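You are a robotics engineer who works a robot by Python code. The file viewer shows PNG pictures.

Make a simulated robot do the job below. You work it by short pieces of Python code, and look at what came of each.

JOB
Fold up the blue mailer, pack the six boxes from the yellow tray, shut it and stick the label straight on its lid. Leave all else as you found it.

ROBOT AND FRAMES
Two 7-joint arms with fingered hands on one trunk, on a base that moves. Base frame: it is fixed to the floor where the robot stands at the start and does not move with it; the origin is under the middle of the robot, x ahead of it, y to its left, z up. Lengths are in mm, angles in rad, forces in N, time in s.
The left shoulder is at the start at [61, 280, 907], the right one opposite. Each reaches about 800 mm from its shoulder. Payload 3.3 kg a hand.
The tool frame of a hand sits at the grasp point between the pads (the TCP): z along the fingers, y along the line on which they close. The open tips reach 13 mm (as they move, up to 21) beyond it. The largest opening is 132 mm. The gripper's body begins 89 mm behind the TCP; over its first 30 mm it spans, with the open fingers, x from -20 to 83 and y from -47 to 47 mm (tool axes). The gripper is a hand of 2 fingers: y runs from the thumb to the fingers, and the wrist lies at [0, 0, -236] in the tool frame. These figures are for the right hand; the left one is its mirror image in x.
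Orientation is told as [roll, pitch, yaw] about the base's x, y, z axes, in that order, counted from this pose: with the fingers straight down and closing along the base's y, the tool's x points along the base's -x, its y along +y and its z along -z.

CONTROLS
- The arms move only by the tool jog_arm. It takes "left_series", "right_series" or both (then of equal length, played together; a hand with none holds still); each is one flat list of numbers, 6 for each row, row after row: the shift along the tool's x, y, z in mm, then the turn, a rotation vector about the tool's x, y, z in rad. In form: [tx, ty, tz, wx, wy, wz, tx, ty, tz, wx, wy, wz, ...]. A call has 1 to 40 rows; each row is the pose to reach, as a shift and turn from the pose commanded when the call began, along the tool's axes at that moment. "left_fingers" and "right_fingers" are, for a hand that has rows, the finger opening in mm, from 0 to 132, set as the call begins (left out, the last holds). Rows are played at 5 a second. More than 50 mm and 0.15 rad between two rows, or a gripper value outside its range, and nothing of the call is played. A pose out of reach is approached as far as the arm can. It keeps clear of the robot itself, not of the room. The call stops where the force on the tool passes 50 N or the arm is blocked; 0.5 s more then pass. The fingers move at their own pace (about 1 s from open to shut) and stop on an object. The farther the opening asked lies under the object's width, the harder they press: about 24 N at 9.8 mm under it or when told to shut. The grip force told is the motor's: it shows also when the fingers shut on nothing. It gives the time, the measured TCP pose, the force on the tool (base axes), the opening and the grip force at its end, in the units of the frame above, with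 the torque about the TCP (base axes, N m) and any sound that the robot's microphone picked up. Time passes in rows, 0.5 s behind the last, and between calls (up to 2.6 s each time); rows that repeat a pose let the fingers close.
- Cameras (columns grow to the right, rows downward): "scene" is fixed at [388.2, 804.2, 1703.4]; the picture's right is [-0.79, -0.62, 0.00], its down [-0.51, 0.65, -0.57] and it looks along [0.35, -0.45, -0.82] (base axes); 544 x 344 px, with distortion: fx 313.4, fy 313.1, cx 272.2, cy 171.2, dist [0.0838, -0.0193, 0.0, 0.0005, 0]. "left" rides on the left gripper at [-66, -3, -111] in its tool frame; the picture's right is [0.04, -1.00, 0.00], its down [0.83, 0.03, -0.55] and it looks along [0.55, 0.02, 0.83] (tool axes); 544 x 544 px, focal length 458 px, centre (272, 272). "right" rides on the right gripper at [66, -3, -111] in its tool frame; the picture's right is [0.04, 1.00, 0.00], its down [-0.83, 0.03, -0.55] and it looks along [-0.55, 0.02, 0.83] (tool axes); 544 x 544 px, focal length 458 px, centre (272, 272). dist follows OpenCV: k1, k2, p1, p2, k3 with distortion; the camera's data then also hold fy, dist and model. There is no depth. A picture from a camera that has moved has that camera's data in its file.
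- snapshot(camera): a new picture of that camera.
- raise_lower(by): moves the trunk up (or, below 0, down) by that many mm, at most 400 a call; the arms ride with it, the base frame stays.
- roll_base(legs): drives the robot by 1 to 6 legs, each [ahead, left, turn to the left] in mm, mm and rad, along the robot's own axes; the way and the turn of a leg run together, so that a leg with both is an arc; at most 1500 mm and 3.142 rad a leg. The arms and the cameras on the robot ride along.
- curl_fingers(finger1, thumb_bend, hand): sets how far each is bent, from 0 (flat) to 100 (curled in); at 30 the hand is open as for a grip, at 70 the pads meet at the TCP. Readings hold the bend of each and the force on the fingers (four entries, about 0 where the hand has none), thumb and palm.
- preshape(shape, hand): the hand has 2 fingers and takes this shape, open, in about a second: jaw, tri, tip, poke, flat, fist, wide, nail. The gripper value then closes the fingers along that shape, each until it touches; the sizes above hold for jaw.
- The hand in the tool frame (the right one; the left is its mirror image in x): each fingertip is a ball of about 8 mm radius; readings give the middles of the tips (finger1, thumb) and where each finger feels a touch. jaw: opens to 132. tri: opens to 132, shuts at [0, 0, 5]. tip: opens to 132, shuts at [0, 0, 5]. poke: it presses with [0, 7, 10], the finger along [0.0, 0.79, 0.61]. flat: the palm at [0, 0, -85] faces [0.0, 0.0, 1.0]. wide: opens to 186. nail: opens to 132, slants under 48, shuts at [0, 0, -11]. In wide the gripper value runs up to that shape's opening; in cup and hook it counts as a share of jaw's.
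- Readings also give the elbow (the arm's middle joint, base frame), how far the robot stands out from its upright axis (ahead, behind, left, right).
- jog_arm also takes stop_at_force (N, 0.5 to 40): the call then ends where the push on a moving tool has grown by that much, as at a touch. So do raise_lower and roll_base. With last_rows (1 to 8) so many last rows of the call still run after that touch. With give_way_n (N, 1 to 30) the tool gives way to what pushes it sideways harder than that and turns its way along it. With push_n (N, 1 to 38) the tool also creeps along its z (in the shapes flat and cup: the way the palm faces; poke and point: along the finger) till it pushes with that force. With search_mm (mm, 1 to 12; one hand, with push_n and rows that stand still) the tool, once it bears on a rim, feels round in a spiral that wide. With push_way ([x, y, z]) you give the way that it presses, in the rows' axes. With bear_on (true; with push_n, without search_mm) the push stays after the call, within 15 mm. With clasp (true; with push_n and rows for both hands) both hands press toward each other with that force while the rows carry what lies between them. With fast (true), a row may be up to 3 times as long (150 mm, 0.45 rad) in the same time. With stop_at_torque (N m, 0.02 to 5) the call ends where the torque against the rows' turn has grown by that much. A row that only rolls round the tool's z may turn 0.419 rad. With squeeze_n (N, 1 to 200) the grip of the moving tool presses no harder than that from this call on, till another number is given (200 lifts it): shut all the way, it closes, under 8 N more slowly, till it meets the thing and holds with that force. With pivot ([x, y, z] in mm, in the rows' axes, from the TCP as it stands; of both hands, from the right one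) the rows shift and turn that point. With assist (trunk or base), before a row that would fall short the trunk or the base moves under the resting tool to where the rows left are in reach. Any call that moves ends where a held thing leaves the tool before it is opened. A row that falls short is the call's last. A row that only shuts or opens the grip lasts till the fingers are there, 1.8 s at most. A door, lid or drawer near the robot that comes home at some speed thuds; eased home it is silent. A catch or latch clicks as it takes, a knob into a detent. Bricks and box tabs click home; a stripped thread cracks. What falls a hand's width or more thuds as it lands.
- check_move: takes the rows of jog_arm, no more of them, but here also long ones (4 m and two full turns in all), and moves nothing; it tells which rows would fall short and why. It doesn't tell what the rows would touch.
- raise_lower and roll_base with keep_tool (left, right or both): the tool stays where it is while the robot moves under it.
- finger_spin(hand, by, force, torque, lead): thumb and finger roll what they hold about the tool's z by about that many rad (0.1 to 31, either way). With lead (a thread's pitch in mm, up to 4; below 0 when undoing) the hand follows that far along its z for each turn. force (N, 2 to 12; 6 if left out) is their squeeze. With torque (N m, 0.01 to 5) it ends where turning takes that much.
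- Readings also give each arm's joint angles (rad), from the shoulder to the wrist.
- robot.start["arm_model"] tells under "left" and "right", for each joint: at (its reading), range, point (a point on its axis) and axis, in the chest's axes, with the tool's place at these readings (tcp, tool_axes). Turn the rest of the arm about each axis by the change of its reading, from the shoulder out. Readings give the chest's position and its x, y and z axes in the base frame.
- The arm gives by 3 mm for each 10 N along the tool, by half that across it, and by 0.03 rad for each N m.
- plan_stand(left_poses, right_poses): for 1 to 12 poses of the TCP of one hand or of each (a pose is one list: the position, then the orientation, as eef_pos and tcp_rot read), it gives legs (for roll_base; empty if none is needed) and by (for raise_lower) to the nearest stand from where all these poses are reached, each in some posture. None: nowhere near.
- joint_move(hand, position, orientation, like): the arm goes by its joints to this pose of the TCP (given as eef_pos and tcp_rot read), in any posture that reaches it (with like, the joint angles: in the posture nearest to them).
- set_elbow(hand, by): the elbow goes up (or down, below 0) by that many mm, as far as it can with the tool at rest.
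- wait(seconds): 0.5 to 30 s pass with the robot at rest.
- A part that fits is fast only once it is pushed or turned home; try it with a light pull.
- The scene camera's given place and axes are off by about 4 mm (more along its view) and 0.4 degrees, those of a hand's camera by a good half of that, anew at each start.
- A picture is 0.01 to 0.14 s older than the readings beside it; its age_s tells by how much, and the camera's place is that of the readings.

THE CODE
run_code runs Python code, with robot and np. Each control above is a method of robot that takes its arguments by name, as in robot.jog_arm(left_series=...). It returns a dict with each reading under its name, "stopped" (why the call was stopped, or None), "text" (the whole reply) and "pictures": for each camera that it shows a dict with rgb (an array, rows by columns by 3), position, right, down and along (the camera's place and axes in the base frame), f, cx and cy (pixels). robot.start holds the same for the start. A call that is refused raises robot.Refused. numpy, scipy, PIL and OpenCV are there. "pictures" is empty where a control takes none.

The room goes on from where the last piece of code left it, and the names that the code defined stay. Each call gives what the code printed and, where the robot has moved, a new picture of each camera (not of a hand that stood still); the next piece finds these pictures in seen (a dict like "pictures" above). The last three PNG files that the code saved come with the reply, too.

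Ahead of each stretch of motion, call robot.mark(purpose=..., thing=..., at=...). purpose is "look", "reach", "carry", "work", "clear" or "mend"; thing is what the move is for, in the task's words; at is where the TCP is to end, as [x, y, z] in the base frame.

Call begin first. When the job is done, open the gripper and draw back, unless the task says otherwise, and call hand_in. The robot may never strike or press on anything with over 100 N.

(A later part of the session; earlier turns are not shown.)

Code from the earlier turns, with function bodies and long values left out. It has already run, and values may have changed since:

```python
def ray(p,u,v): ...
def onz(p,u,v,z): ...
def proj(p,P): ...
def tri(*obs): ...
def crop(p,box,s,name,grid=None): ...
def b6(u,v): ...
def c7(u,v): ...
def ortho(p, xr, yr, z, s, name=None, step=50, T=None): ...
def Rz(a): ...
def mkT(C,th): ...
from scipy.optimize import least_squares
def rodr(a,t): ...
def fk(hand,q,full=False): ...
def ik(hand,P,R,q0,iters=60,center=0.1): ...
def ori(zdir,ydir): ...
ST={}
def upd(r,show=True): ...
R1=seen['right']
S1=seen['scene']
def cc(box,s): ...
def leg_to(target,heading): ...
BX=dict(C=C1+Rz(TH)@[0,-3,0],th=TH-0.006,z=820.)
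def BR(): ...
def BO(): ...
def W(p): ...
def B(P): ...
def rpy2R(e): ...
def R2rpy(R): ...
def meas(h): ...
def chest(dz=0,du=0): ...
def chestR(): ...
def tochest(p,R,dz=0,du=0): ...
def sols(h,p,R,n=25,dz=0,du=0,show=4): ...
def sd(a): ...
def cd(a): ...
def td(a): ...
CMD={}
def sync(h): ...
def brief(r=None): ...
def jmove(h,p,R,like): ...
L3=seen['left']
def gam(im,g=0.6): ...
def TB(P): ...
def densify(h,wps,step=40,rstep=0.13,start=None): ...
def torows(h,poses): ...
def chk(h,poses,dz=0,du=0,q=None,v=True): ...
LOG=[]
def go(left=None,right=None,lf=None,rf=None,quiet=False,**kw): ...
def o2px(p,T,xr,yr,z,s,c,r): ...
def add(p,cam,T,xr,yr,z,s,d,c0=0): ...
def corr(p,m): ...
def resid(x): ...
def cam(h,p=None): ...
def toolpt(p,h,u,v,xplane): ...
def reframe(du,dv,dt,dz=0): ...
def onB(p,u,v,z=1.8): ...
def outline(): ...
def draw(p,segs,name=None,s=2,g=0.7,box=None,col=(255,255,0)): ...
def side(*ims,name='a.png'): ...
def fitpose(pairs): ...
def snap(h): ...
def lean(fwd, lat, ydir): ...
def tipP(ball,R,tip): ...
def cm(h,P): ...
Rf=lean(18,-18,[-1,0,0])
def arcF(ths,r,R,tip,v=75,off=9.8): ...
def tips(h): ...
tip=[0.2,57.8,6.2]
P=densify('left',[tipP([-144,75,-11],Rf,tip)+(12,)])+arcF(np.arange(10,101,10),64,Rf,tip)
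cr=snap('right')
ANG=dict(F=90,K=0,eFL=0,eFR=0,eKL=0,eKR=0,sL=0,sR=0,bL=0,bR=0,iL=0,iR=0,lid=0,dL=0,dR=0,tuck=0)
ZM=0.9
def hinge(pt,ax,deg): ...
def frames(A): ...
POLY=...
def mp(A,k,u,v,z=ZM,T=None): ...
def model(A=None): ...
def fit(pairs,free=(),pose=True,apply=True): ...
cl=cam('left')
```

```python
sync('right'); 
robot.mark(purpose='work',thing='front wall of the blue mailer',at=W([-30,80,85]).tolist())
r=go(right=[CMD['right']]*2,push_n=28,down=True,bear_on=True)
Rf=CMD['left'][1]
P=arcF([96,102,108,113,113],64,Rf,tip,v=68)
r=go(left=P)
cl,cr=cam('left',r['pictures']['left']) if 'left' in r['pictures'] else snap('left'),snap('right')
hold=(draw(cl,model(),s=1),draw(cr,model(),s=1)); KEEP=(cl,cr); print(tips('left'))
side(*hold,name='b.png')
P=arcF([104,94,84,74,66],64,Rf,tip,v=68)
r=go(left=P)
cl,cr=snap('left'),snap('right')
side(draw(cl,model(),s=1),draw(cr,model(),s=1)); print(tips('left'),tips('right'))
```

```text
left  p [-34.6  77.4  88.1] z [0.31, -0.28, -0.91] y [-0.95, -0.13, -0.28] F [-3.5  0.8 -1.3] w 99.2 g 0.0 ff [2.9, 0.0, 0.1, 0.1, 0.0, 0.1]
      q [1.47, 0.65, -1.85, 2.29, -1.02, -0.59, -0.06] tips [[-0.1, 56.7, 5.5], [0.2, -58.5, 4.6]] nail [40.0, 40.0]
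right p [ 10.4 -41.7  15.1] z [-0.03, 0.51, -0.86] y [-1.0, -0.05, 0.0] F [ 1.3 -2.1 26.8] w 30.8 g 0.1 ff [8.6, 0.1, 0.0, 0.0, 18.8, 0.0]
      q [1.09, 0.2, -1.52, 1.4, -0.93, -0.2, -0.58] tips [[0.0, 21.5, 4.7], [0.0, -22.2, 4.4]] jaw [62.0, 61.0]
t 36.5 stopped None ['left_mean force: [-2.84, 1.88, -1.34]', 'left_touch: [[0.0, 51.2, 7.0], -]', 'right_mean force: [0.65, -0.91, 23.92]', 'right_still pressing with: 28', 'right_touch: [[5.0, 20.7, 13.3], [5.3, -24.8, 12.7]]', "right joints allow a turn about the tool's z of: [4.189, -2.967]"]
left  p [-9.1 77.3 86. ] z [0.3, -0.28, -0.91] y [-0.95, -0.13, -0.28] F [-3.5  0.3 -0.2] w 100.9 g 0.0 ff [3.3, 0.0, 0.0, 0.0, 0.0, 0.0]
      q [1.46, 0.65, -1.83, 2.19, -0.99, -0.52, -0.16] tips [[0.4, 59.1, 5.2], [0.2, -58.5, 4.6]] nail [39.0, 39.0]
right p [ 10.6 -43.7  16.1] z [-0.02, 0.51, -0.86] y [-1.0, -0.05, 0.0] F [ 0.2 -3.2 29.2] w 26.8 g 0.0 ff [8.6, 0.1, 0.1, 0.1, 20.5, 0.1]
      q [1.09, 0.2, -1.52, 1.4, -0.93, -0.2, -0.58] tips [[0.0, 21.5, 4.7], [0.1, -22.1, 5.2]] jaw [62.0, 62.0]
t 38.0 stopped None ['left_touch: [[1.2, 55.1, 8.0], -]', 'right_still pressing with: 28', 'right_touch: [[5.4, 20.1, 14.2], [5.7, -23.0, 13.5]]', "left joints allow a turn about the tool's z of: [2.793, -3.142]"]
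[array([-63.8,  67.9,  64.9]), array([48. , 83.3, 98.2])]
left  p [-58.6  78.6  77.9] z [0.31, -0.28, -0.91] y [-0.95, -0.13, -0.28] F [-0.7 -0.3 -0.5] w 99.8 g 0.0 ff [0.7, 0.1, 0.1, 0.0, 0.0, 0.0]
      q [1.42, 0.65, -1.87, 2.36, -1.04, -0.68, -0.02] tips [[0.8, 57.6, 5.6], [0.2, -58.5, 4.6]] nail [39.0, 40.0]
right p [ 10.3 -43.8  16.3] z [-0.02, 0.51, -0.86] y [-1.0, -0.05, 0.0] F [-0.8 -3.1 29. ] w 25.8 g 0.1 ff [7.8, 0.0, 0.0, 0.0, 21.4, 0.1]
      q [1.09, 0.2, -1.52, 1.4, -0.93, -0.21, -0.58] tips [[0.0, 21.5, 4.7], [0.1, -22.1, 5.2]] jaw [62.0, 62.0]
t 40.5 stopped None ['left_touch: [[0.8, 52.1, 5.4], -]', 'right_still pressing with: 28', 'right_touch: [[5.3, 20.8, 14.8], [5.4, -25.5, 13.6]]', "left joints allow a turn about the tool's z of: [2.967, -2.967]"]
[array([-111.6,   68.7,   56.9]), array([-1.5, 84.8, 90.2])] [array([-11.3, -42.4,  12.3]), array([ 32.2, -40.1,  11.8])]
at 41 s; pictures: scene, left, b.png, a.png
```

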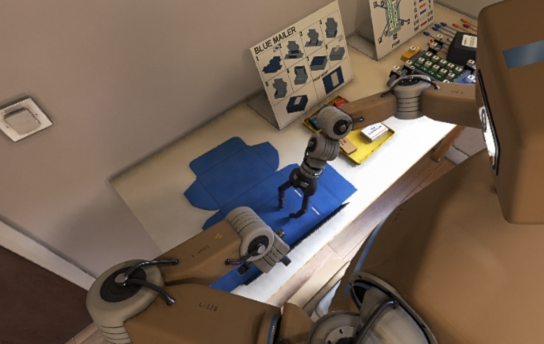

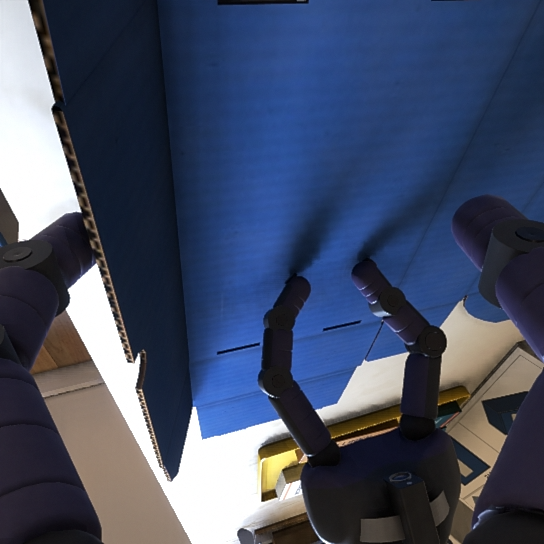

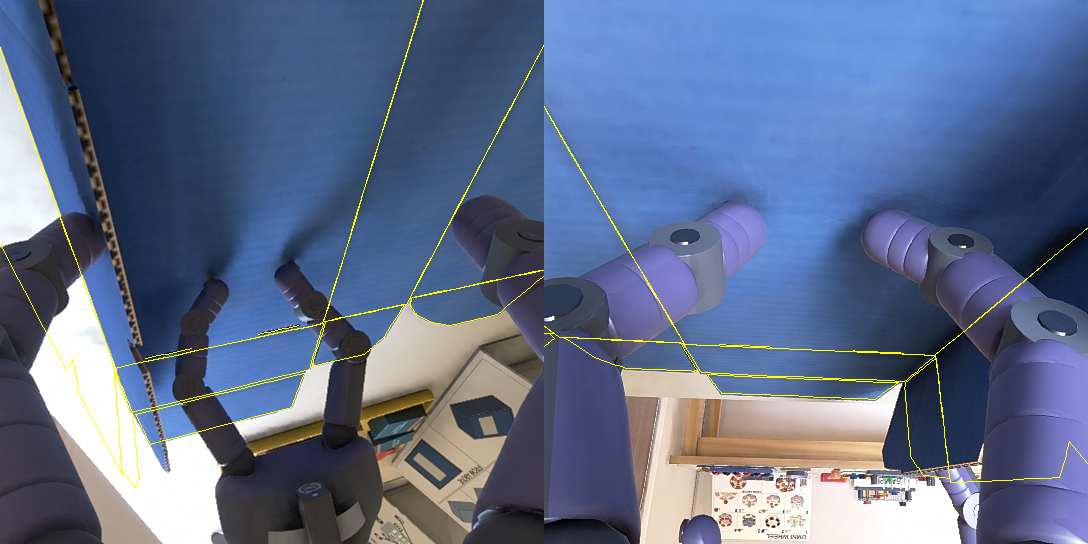

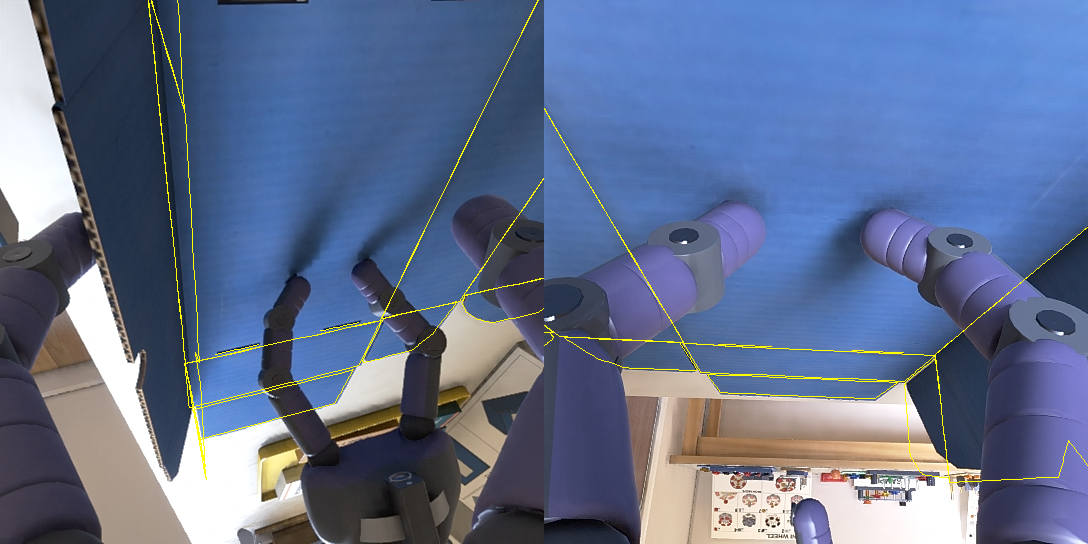

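```python
for i in range(2):
    r=upd(robot.wait(seconds=2),False); print(r['time_s'],ST['left_finger forces'],r.get('left_mean force'),r.get('left_touch'),tips('left')[0])
cl=snap('left'); cr=snap('right')
gam(crop(cl,(0,0,272,544),3,'a.png')).save('a.png')
A=dict(ANG)
fit([(cl,(59,108),('F',-148.7,117.3)),(cl,(238,349),('base',-40.1,-113.8,1.8)),(cl,(342,326),('base',40.1,-113.8,1.8)),(cl,(202,438),('iR',-70.2,-270.5,1.8)),(cl,(464,297),('K',148.9,-111,1.8)),(cl,(129,361),('F',-148.7,10)),(cl,(140,392),('F',-148.7,-10))],free=('F',),apply=False)
```

```text
42.5 [1.1, 0.0, 0.0, 0.0, 0.1, 0.0] [-0.73, 0.2, 0.07] [[0.7, 50.8, 4.3], None] [-111.5   68.8   56.8]
44.5 [1.0, 0.0, 0.0, 0.1, 0.0, 0.0] [-1.09, 0.14, -0.24] [[0.1, 51.0, 5.2], None] [-111.6   68.8   56.9]
shift [1.2 0.2] turn deg -0.03 {'F': 67.4} res [-0.6, -0.2, 0.7, -0.1, -0.5, 0.2, -0.4, 1.8, 0.2, 0.4, 2.7, 3.5, -1.6, -4.1]
at 45 s; pictures: scene, a.png
```

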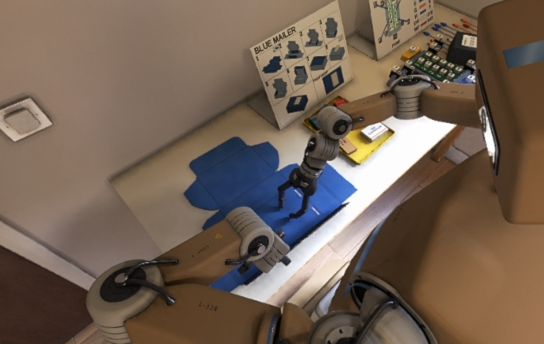

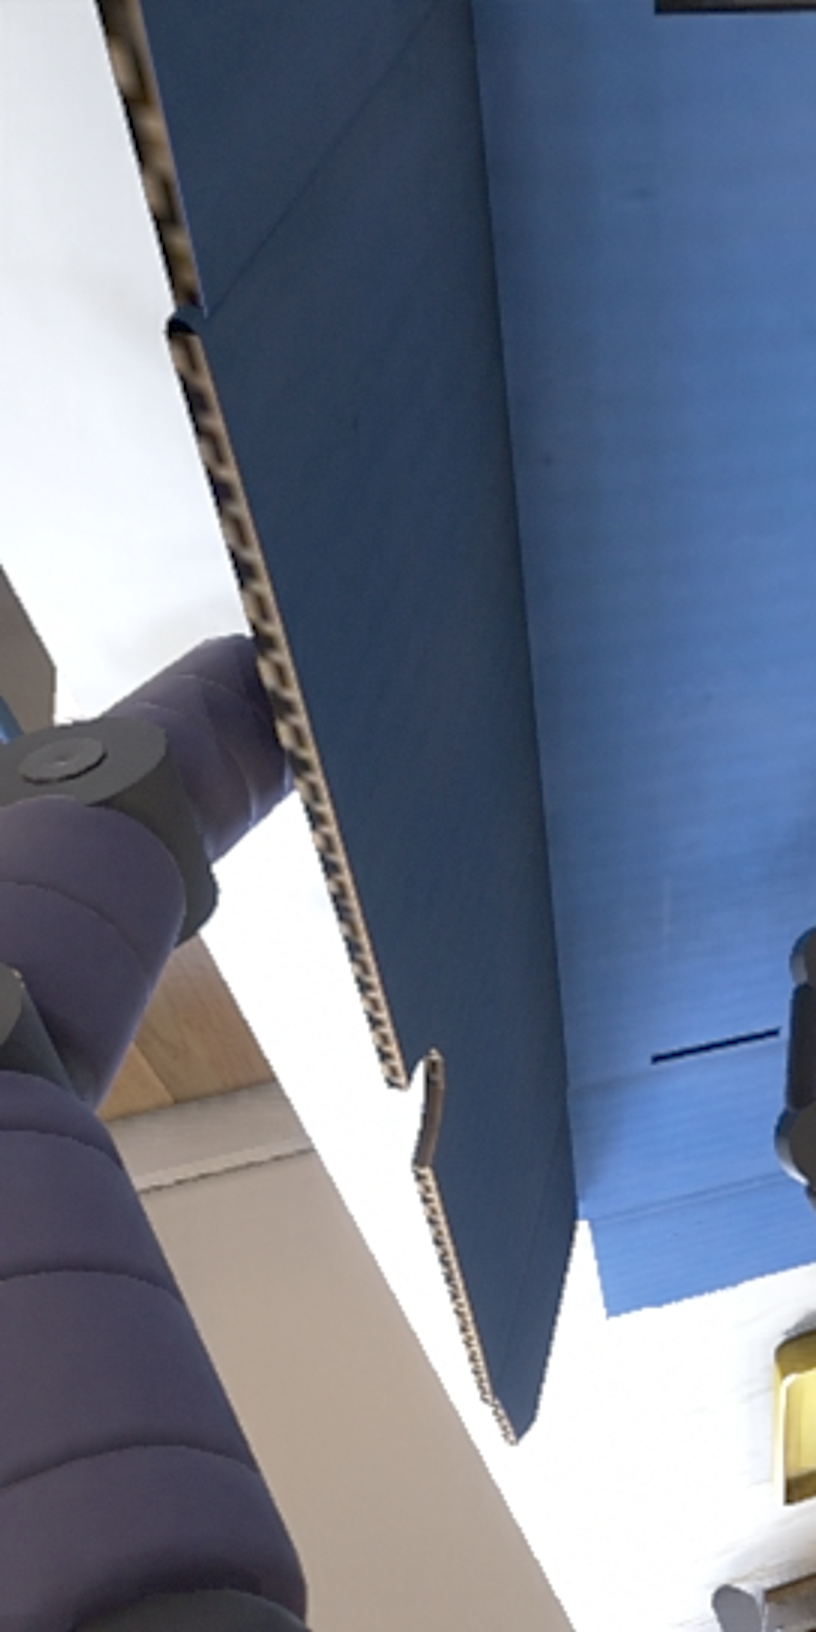

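```python
def syncF(h,F=None):
    p,R=meas(h); F=BR().T@np.array(ST[h+'_force']) if F is None else np.array(F,float); f=R.T@F
    CMD[h]=(p-R@(f*[.15,.15,.3]),R)
def press(h,n,rows=3):
    sync(h); return go(**{h:[CMD[h]]*rows},push_n=n,down=True,bear_on=True,quiet=True)
reframe(1.0,0,0)
robot.mark(purpose='work',thing='front wall of the blue mailer',at=W([-75,78,60]).tolist())
r=go(left=arcF([54,42,34],64,Rf,tip,v=68),quiet=True); print(ST['left_finger forces'])
cl=snap('left'); im1=draw(cl,model(),s=1); K1=cl
syncF('right'); Rh=CMD['right'][1]
robot.mark(purpose='reach',thing='base of the blue mailer (hold it further back)',at=W([46,-15,16]).tolist())
p=meas('right')[0]
r=go(right=densify('right',[(p+[0,0,9],Rh,9),([46,-30,25],Rh,20),([46,-30,18],Rh)]),quiet=True)
r=press('right',28); brief(r)
cl=snap('left'); side(im1,draw(cl,model(),s=1)); print(tips('left'),tips('right'))
```

```text
[0.0, 0.1, 0.1, 0.0, 0.0, 0.0]
left  p [-81.   78.4  51.2] z [0.31, -0.28, -0.91] y [-0.95, -0.13, -0.28] F [ 0.1 -0.6  0.1] w 101.1 g 0.0 ff [0.1, 0.0, 0.1, 0.1, 0.0, 0.1]
      q [1.32, 0.66, -1.92, 2.35, -0.96, -0.8, -0.1] tips [[-0.1, 57.8, 5.3], [0.2, -58.5, 4.6]] nail [40.0, 40.0]
right p [ 46.4 -34.8  15.5] z [-0.03, 0.5, -0.86] y [-1.0, -0.05, 0.01] F [-2.8 -5.3 29.4] w 28.8 g 0.1 ff [9.6, 0.0, 0.1, 0.1, 19.0, 0.0]
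      q [1.14, 0.1, -1.52, 1.15, -0.94, -0.08, -0.67] tips [[0.6, 23.9, 4.6], [0.2, -20.2, 4.2]] jaw [60.0, 62.0]
t 48.2 stopped None ['left_mean force: [-0.08, -0.02, 0.06]', 'right_mean force: [-3.53, -4.37, 25.13]', 'right_still pressing with: 28', 'right_touch: [[4.9, 22.3, 13.7], [3.9, -23.1, 14.3]]', "right joints allow a turn about the tool's z of: [4.538, -2.967]"]
[array([-134.3,   69.4,   30. ]), array([-24. ,  84.6,  63.7])] [array([ 22.4, -34.2,  11.5]), array([ 66.5, -31.9,  11.6])]
at 48 s; pictures: scene, right, left, a.png
```

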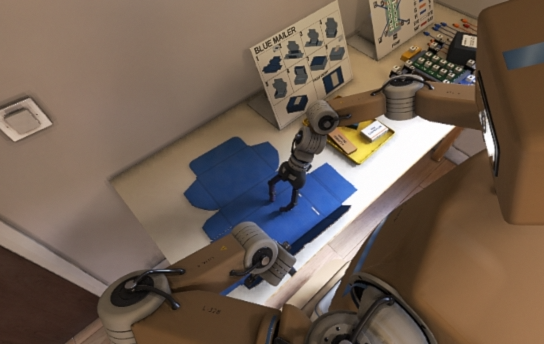

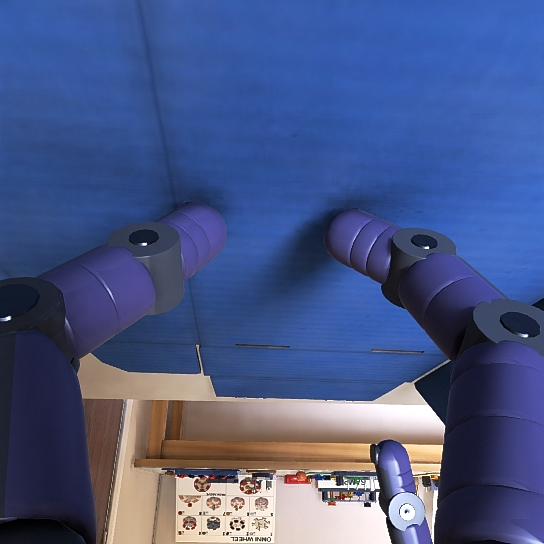

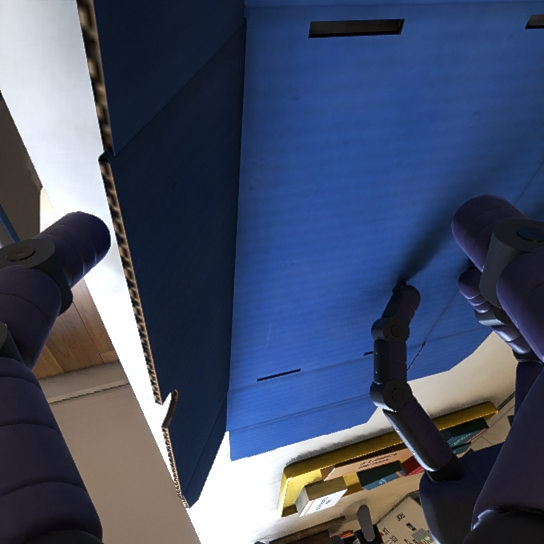

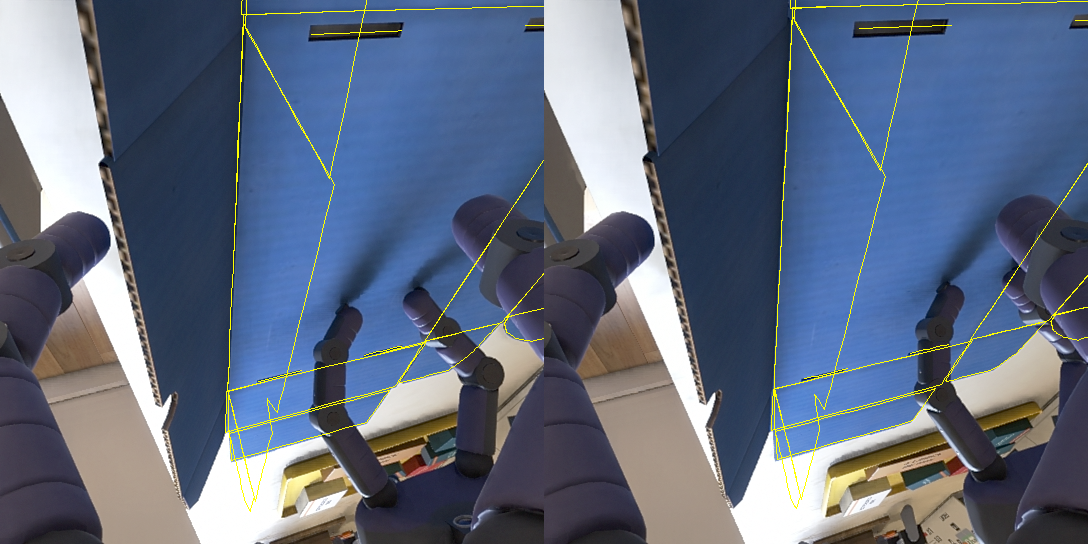

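```python
cl=cam('left')
fit([(cl,(103,159),('F',-148.7,117.3)),(cl,(279,375.5),('base',-40.1,-113.8,1.8)),(cl,(231,460),('iR',-70.2,-270.5,1.8)),(cl,(356,28),('base',-40.1,113.8,1.8)),(cl,(161,404),('F',-148.7,10))],free=('F',))
robot.mark(purpose='work',thing='front wall of the blue mailer (crease it)',at=W([30,78,53]).tolist())
P=arcF(list(np.arange(46,160,12))+[160,160],62,Rf,tip,v=62); chk('left',P)
r=go(left=P,quiet=True); print(r['time_s'],r['stopped'],ST['left_finger forces'],r.get('left_touch'),tips('left')[0])
for i in range(3):
    r=upd(robot.wait(seconds=1),False); print(r['time_s'],ST['left_finger forces'],BR().T@r.get('left_mean force'),tips('left')[0])
cl,cr=snap('left'),snap('right'); ANG['F']=160
side(draw(cl,model(),s=1),draw(cr,model(),s=1),name='b.png')
r=go(left=arcF([148,134,120,106,94,86],62,Rf,tip,v=62))
r=upd(robot.wait(seconds=1),False); print(r['time_s'],ST['left_finger forces'],BR().T@r.get('left_mean force'),tips('left')[0])
cl,cr=snap('left'),snap('right'); ANG['F']=86
side(draw(cl,model(),s=1),draw(cr,model(),s=1))
```

```text
shift [-2.2 -0.2] turn deg 0.02 {'F': 54.9} res [0.5, 0.2, 0.4, -1.0, 0.4, 0.8, 0.2, -0.4, -1.3, 0.8]
left rows 12 min margin (np.float64(0.16), 0) bad [] end q [1.26, 0.63, -1.64, 1.93, -0.98, -0.5, -0.43]
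!! left off target by [-2.4 -0.5  9.6]
51.1 None [21.8, 0.0, 0.1, 0.1, 0.0, 0.0] [[-4.1, 67.0, 10.2], None] [-31.7  61.2  44.4]
52.1 [23.7, 0.0, 0.1, 0.0, 0.0, 0.1] [-9.5  1.  21.4] [-32.   62.3  42.7]
53.1 [24.3, 0.0, 0.1, 0.0, 0.0, 0.1] [-12.6   0.6  21. ] [-31.   61.9  44.5]
54.1 [24.9, 0.0, 0.1, 0.0, 0.0, 0.1] [-14.7   0.6  19.9] [-31.5  61.7  44.2]
left  p [-37.5  71.8  84.7] z [0.31, -0.28, -0.91] y [-0.95, -0.13, -0.28] F [ 0.3  0.6 -0.7] w 101.3 g 0.1 ff [0.6, 0.0, 0.0, 0.1, 0.0, 0.0]
      q [1.45, 0.63, -1.84, 2.3, -1.04, -0.62, -0.03] tips [[-0.1, 58.5, 6.2], [0.2, -58.5, 4.6]] nail [39.0, 40.0]
right p [ 49.7 -33.2  16. ] z [-0.03, 0.51, -0.86] y [-1.0, -0.04, 0.01] F [ 1.5 -3.9 27. ] w 27.3 g 0.2 ff [12.5, 0.0, 0.0, 0.0, 14.5, 0.0]
      q [1.14, 0.11, -1.52, 1.15, -0.94, -0.08, -0.67] tips [[-0.6, 22.9, 6.1], [0.3, -23.2, 4.9]] jaw [61.0, 61.0]
t 55.8 stopped None ['left_touch: [[-5.6, 67.0, 6.6], -]', 'right_still pressing with: 28', 'right_touch: [[5.1, 21.9, 14.4], [4.3, -24.9, 13.7]]', "left joints allow a turn about the tool's z of: [2.967, -2.967]"]
56.8 [0.6, 0.1, 0.0, 0.1, 0.0, 0.0] [ 0.7 -0.3 -0. ] [-92.6  63.   64.4]
at 57 s; pictures: scene, left, b.png, a.png
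```

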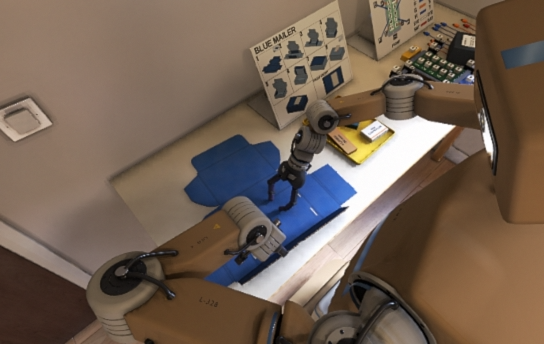

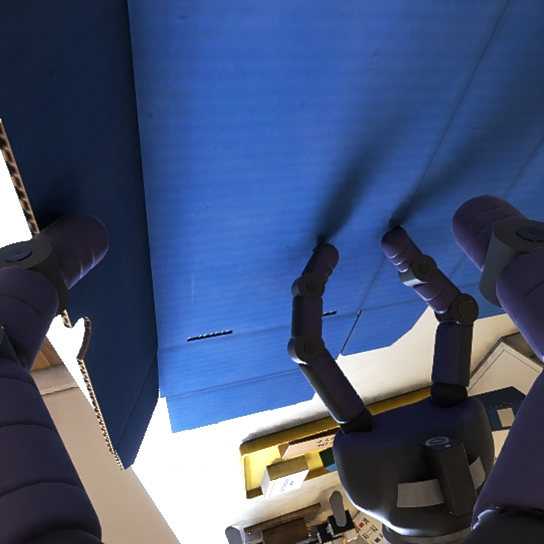

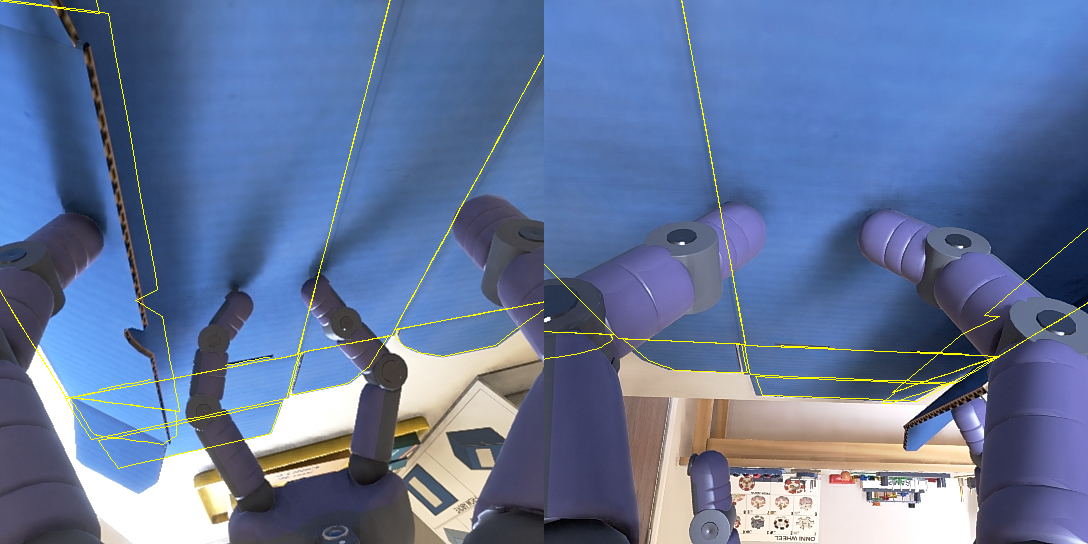

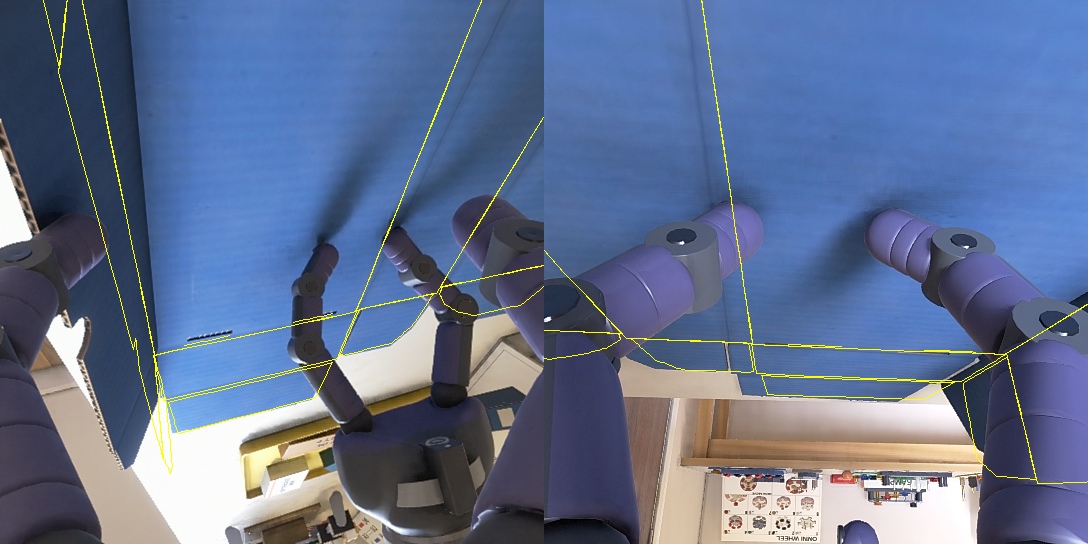

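```python
gam(crop(cl,(0,100,272,490),4,'a.png')).save('a.png')
fit([(cl,(210,335.5),('base',-40.1,-113.8,1.8)),(cl,(173,432),('iR',-70.2,-270.5,1.8)),(cl,(441,287),('K',148.9,-111,1.8)),(cl,(69,326),('F',-148.7,10)),(cl,(80,361),('F',-148.7,-10)),(cl,(121,468),('eFR',-143.3,-164.9)),(cr,(202,394),('iL',70.2,270.5,1.8)),(cr,(357,399.5),('iL',-70.2,270.5,1.8)),(cr,(190,372),('sL',77.3,193.7,1.8))],free=('F',))
side(draw(cl,model(),s=1),draw(cr,model(),s=1),name='b.png'); print(tips('left'),tips('right'),mp(ANG,'F',-148.7,60))
for r in LOG[-2:]: print(r['text'][-400:])
```

```text
shift [7.2 4.5] turn deg -2.64 {'F': 62.2} res [0.0, -0.4, -0.9, 0.8, 0.0, 3.5, -1.0, 2.7, -2.0, -4.1, 5.5, 2.3, -0.7, 1.1, -1.5, 2.0, 0.3, 2.6]
[array([-102.4,   53.8,   64.4]), array([ 8.5, 74.1, 97.3])] [array([ 21.2, -34.1,  11.1]), array([ 67.3, -31.3,  11.4])] [-110.2   60.    64.6]
05, -1.531, 1.154, -0.93, -0.086, -0.675]
right_elbow: [499.8, 128.0, 1142.9]
left joints allow a turn about the tool's z of: [2.793, -3.491]
trunk travel left (down, up): [-551.0, 210.0]
robot x, y, heading: [269.5, 456.5, -0.171]
stands out: [462.0, 300.0, 487.0, 347.0]
chest position: [267.5, 455.8, 1269.4]
chest axes: [[0.9852, -0.171, -0.0095], [0.171, 0.9853, 0.0003], [0.0093, -0.0019, 1.0]]
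1.525, 1.154, -0.941, -0.079, -0.668]
right_elbow: [502.4, 128.8, 1149.4]
left joints allow a turn about the tool's z of: [2.967, -2.967]
trunk travel left (down, up): [-551.0, 210.0]
robot x, y, heading: [269.6, 456.4, -0.171]
stands out: [464.0, 300.0, 495.0, 346.0]
chest position: [271.6, 455.7, 1270.1]
chest axes: [[0.9852, -0.171, -0.0125], [0.171, 0.9853, -0.0001], [0.0123, -0.0021, 0.9999]]
at 57 s; pictures: a.png, b.png
```

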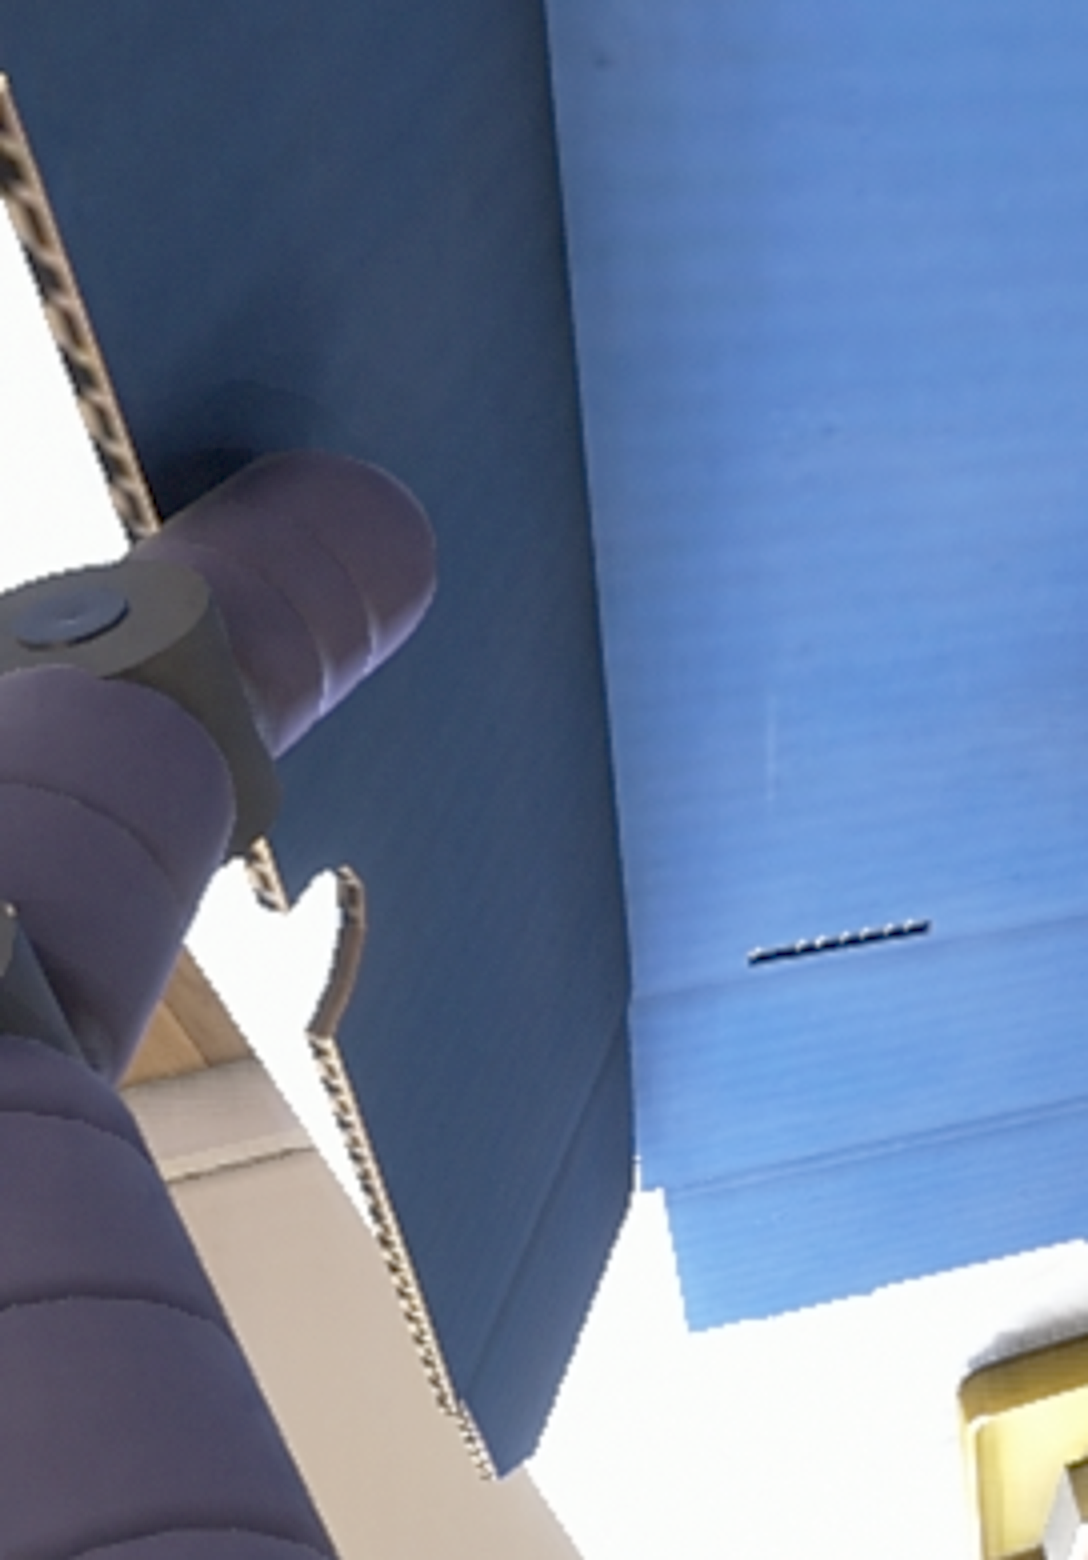

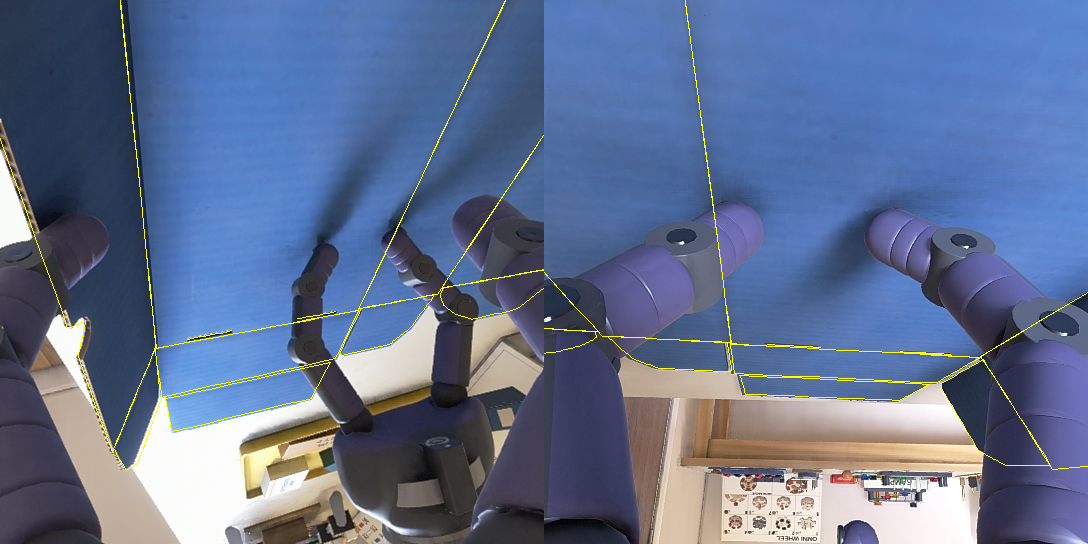

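```python
gam(crop(S1,(360,170,544,344),6,'a.png')).save('a.png')
def rob(p): 
    x,y,h=ST['robot x, y, heading']; return (W(p)-[x,y,0])@Rz(h)
print('box centre in robot frame',rob([0,0,0]),'turn',np.degrees(BX['th']-ST['robot x, y, heading'][2]))
for du,dz in((0,0),(50,0),(60,-60),(60,-100)):
    print('du',du,'dz',dz)
    for nm,p,R in [('nail dust',[228,152,0],lean(0,-8,[0,-1,0])),('nail dust roll',[228,152,0],lean(8,-8,[0,-1,0])),('under',[205,100,14],ori([.25,-.78,-.57],[-1,0,0])),('up90',[88,100,70],ori([.0,-.82,-.57],[0,-.57,.82])),('wing nail',[0,250,0],lean(0,-8,[0,-1,0])),('pinch',[0,118,35],lean(0,0,[0,-1,0]))]:
        print(' ',nm,end=''); sols('left',p,R,n=10,dz=dz,du=du,show=1)
```

```text
box centre in robot frame [356.5  71.8 821.7] turn -5.776364145621176
du 0 dz 0
  nail dust   none
  nail dust roll   none
  under   none
  up90   mg 0.52 [1.23, 0.45, -1.68, 0.68, -0.95, 0.94, 0.27] elbow [274.6 379.1 -92.7]
  wing nail   mg 0.29 [1.23, 0.79, -1.62, 1.45, -1.17, -0.08, 0.52] elbow [227.6 466.6 -74.1]
  pinch   mg 0.28 [1.51, 0.37, -1.94, 1.64, -1.18, -0.09, 1.16] elbow [296.1 359.7 -25.7]
du 50 dz 0
  nail dust   none
  nail dust roll   mg 0.42 [0.96, 0.01, -0.04, 0.46, -0.6, -1.22, -1.08] elbow [ 271.4  281.9 -142.2]
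  under   mg 0.41 [1.1, 0.32, -1.81, 0.44, -0.36, 0.95, -0.96] elbow [ 267.4  343.4 -134.4]
  up90   mg 0.69 [1.16, 0.72, -1.61, 1.2, -0.77, 0.72, 0.47] elbow [234.1 449.7 -93.5]
  wing nail   mg 0.33 [1.21, 0.93, -1.65, 1.71, -1.13, -0.16, 0.63] elbow [199.2 495.8 -70.2]
  pinch   mg 0.28 [1.51, 0.43, -1.96, 1.89, -1.18, -0.19, 1.33] elbow [290.7 376.4 -25.3]
du 60 dz -60
  nail dust   mg 0.33 [1.0, -0.07, 0.14, 0.61, -0.36, -1.61, -1.33] elbow [ 276.4  262.8 -132. ]
  nail dust roll   mg 0.23 [1.4, 0.12, -1.57, 0.43, -1.24, 0.05, 0.2] elbow [304.6 284.8 -48. ]
  under   mg 0.73 [1.14, 0.55, -1.45, 0.88, -0.74, 0.63, -1.15] elbow [ 256.9  406.3 -105.9]
  up90   mg 0.54 [1.18, 0.84, -1.42, 1.43, -0.93, 0.63, 0.55] elbow [218.  476.2 -76.2]
  wing nail   mg 0.28 [1.47, 1.0, -1.8, 1.92, -1.18, -0.06, 0.79] elbow [194.7 509.4 -22.7]
  pinch   mg 0.28 [1.73, 0.44, -2.0, 2.07, -1.18, -0.05, 1.49] elbow [288.9 379.5  33.3]
du 60 dz -100
  nail dust   mg 0.00 [1.61, -0.03, -2.56, 0.5, -0.82, 0.95, 0.81] elbow [307.4 254.3 -11.2]
  nail dust roll   mg 0.25 [0.9, -0.11, 0.31, 0.94, -0.85, -1.76, -0.98] elbow [ 261.5  255.8 -156.9]
  under   mg 0.75 [1.22, 0.63, -1.49, 1.06, -0.71, 0.59, -1.02] elbow [253.  428.6 -83.3]
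  up90   mg 0.47 [1.23, 0.87, -1.35, 1.51, -1.0, 0.62, 0.62] elbow [214.8 484.4 -61.6]
  wing nail   mg 0.23 [1.63, 1.02, -1.85, 1.99, -1.24, 0.02, 0.86] elbow [191.7 512.9   4.1]
  pinch   mg 0.30 [1.88, 0.44, -2.01, 2.13, -1.17, 0.07, 1.54] elbow [281.  380.1  72.9]
at 57 s; pictures: a.png
```

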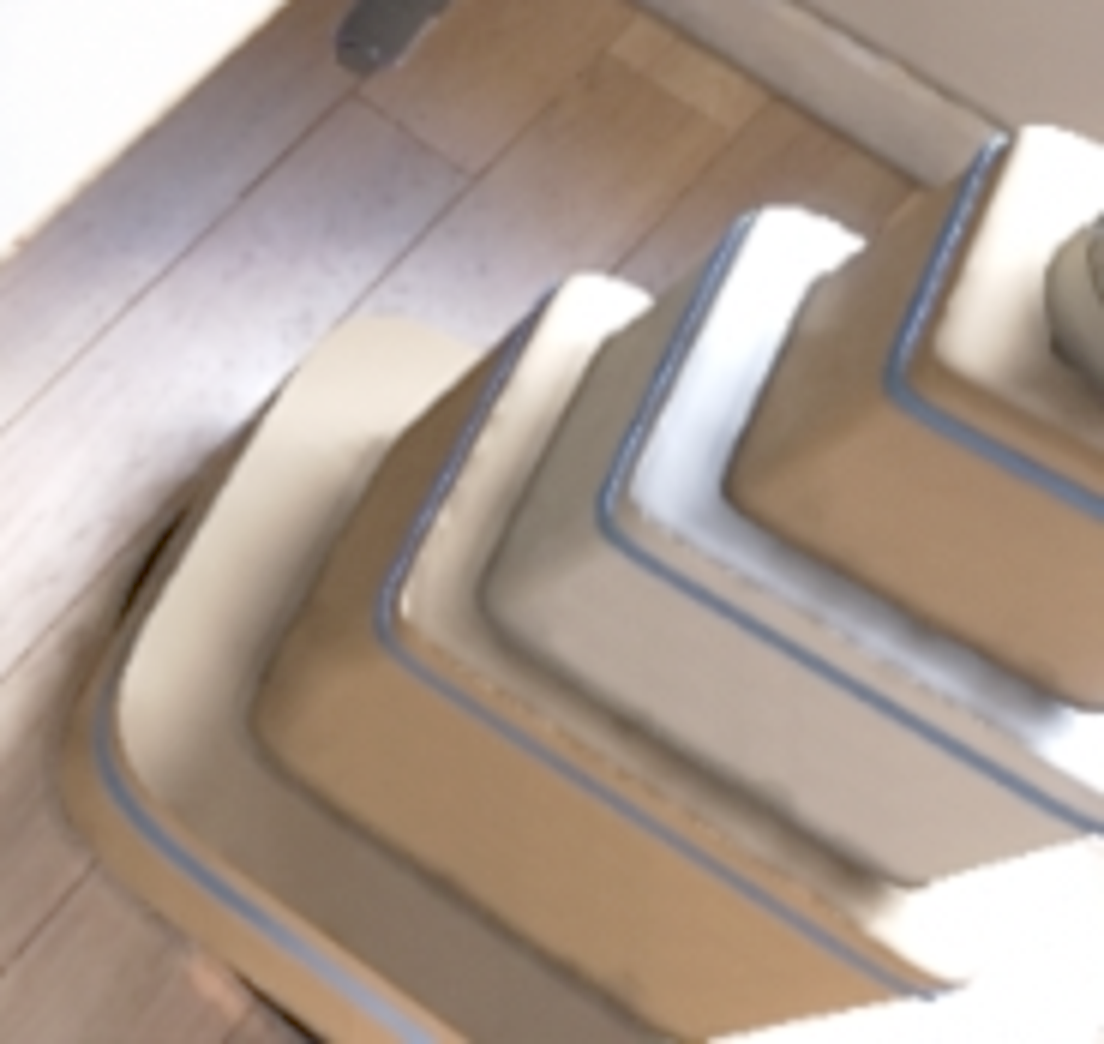

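```python
c6=cc((360,170),6)
for nm,px in [('base',(118,745)),('sec1 top',(385,625)),('sec2 foot',(478,600)),('sec2 top',(605,520)),('sec3 foot',(722,485)),('sec3 top',(892,385))]:
    o,d=ray(S1,*c6(*px)); t=(o[0]-o[1])/(d[1]-d[0]); P=o+t*d; print(nm,P)
for nm,px,z in [('sec2 front',(670,345),None)]: pass
# table edge in the robot frame
for c,px in ((cam('left',L3),(215,80)),(cam('left',L3),(245,400))): print('table edge',rob(onB(c,*px,0)))
print('leg',rob(B(onz(cam('right',R1),478,85,0))),rob(B(onz(cam('right',R1),487,70,0))))
```

```text
base [235.6 235.6 238.2]
sec1 top [167.7 167.7 496.6]
sec2 foot [137.6 137.6 532.8]
sec2 top [131.3 131.3 671.5]
sec3 foot [102.2 102.2 713.6]
sec3 top [ 95.9  95.9 843.1]
table edge [215.8 150.6 821.7]
table edge [211.6 -78.  821.7]
leg [303.9 307.1   0. ] [257.  311.7   0. ]
at 57 s; pictures: none, as the robot has not moved
```

```python
cl=snap('left')
gam(crop(cl,(260,200,544,544),4,'a.png'),0.5).save('a.png')
for nm,px,xp in [('f tip',(323,258),0),('f DIP',(311,285),-9),('f PIP',(309,350),-10),('f MCP',(352,421),0),('t tip',(395,240),0),('t DIP',(422,269),-9),('t PIP',(461,308),-10),('t MCP',(450,395),0),('palm f',(334,440),0),('palm t',(490,400),0)]:
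    print(nm,toolpt(cl,'right',*px,xp))
print(ST['right_fingertips'])
sc=snap('scene'); gam(crop(sc,(230,80,400,230),8,'b.png'),0.7).save('b.png')
```

```text
f tip [ 0.  22.   4.4]
f DIP [ -9.   36.1 -10.2]
f PIP [-10.   46.5 -44.5]
f MCP [  0.   29.4 -89. ]
t tip [  0.  -26.    6.1]
t DIP [ -9.  -32.9 -15.4]
t PIP [-10.  -49.9 -43. ]
t MCP [  0.  -33.5 -91.1]
palm f [  0.   42.2 -95.9]
palm t [   0.   -58.2 -100.7]
[[-0.6, 22.9, 6.1], [0.3, -23.2, 4.9]]
at 57 s; pictures: a.png, b.png
```

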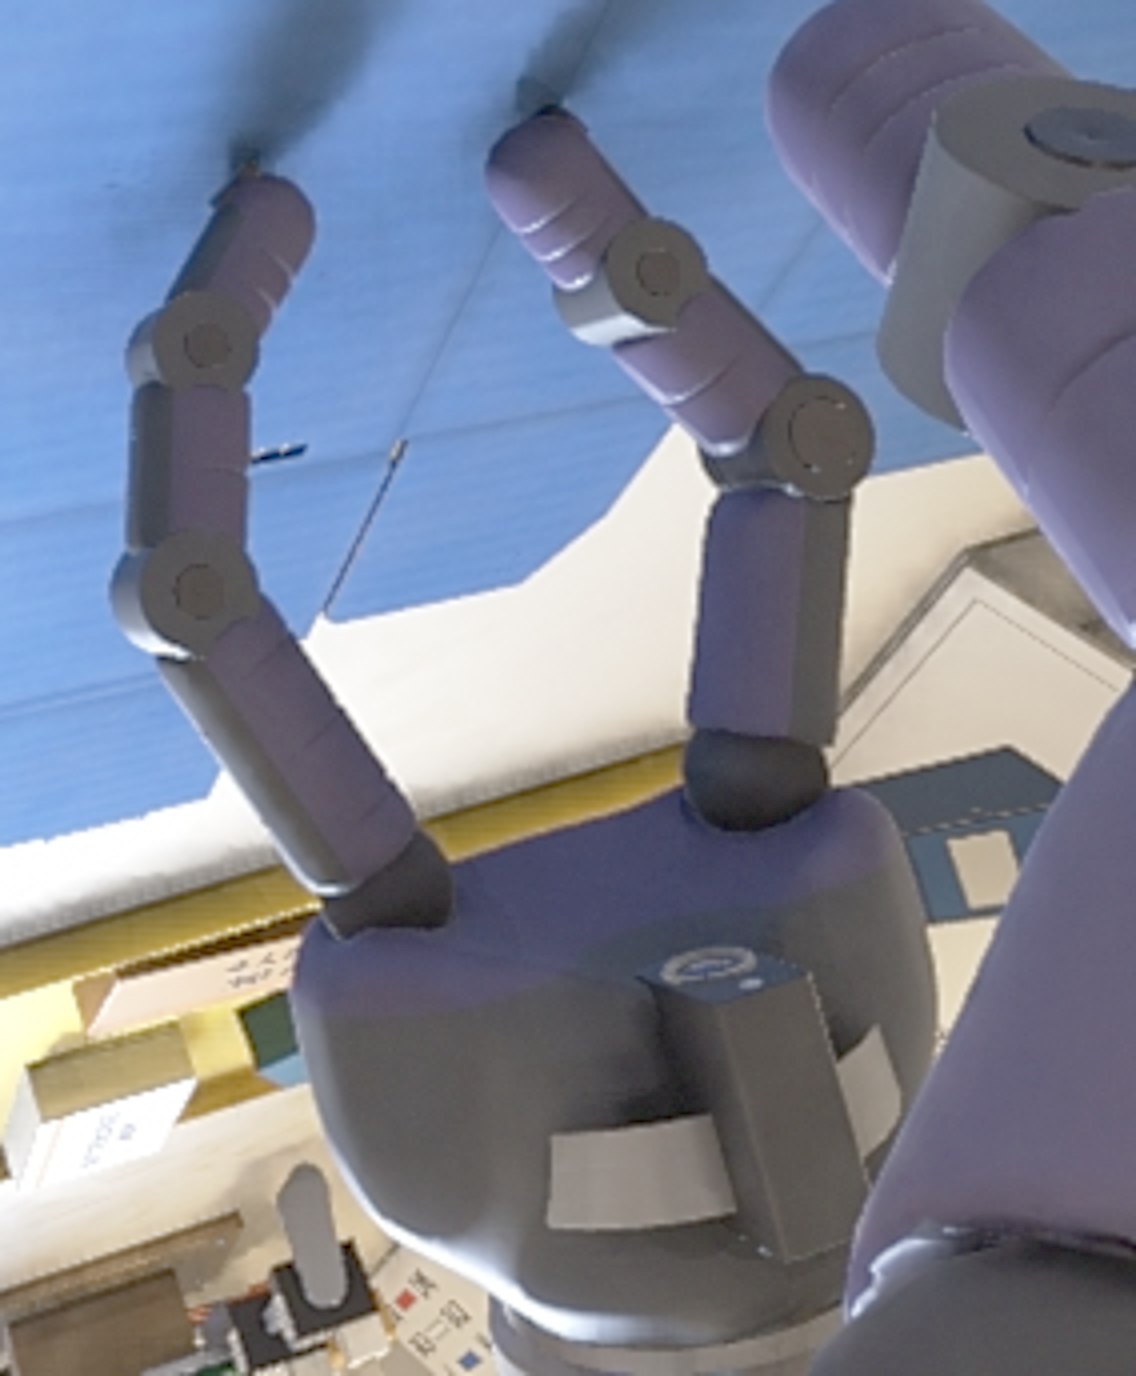

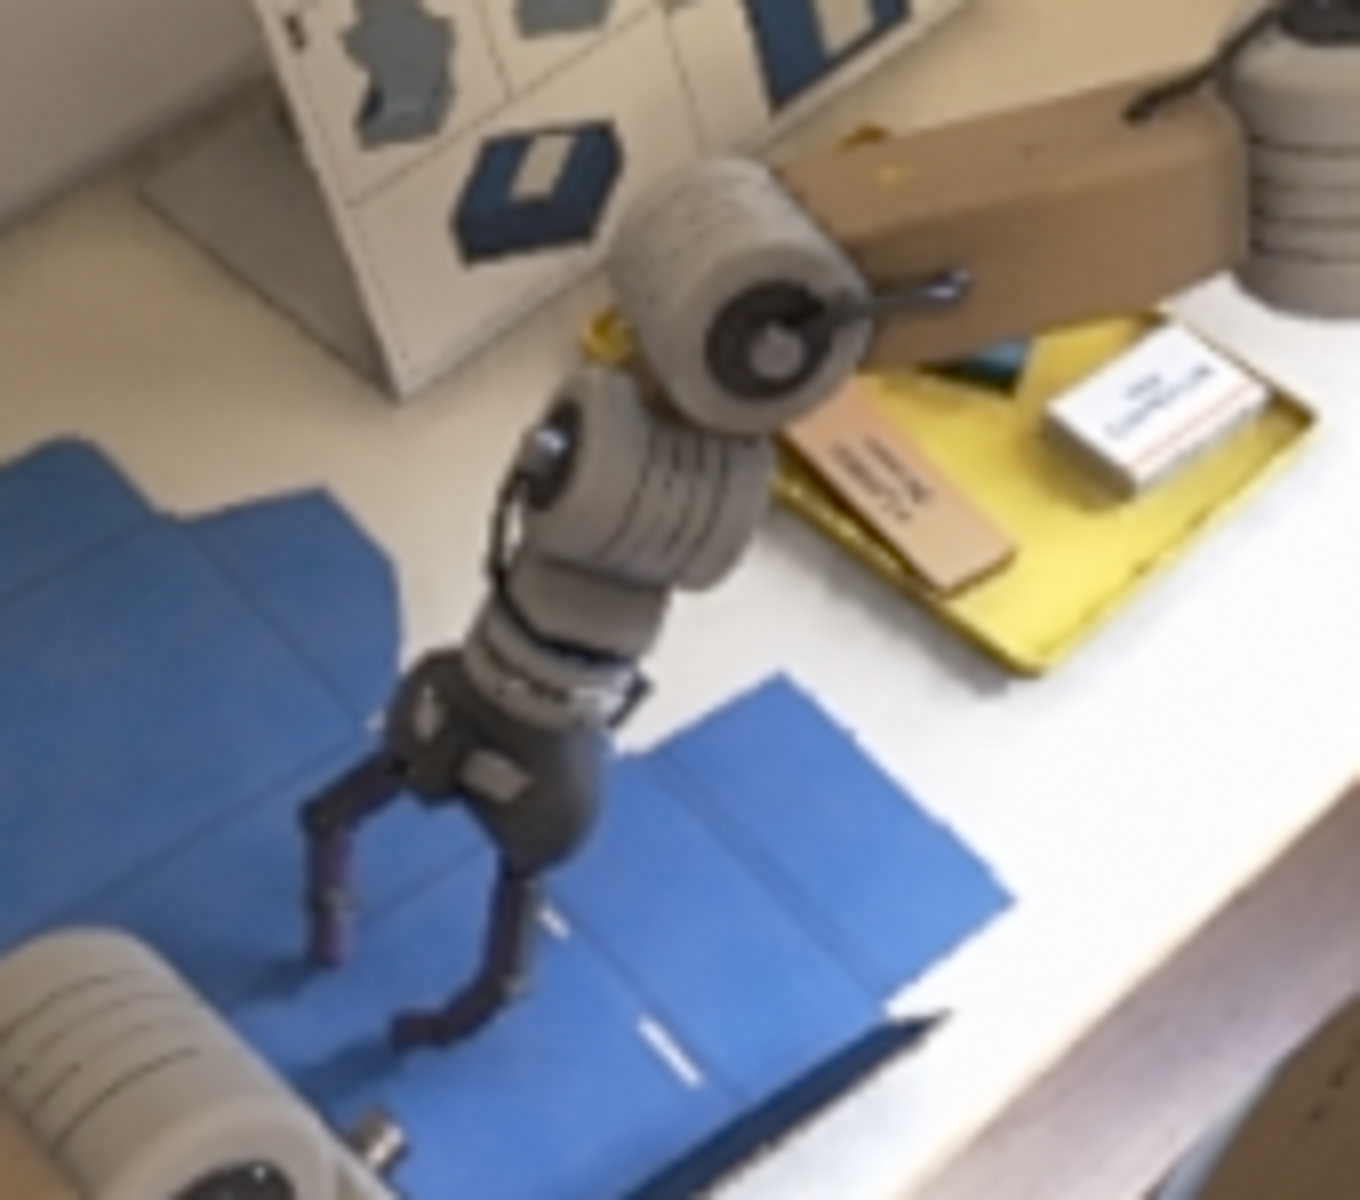

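```python
from matplotlib.path import Path as MPath
```

```text
Traceback (most recent call last):
  File "code37", line 2, in <module>
    from matplotlib.path import Path as MPath
ModuleNotFoundError: No module named 'matplotlib'
at 57 s; pictures: none, as the robot has not moved
```

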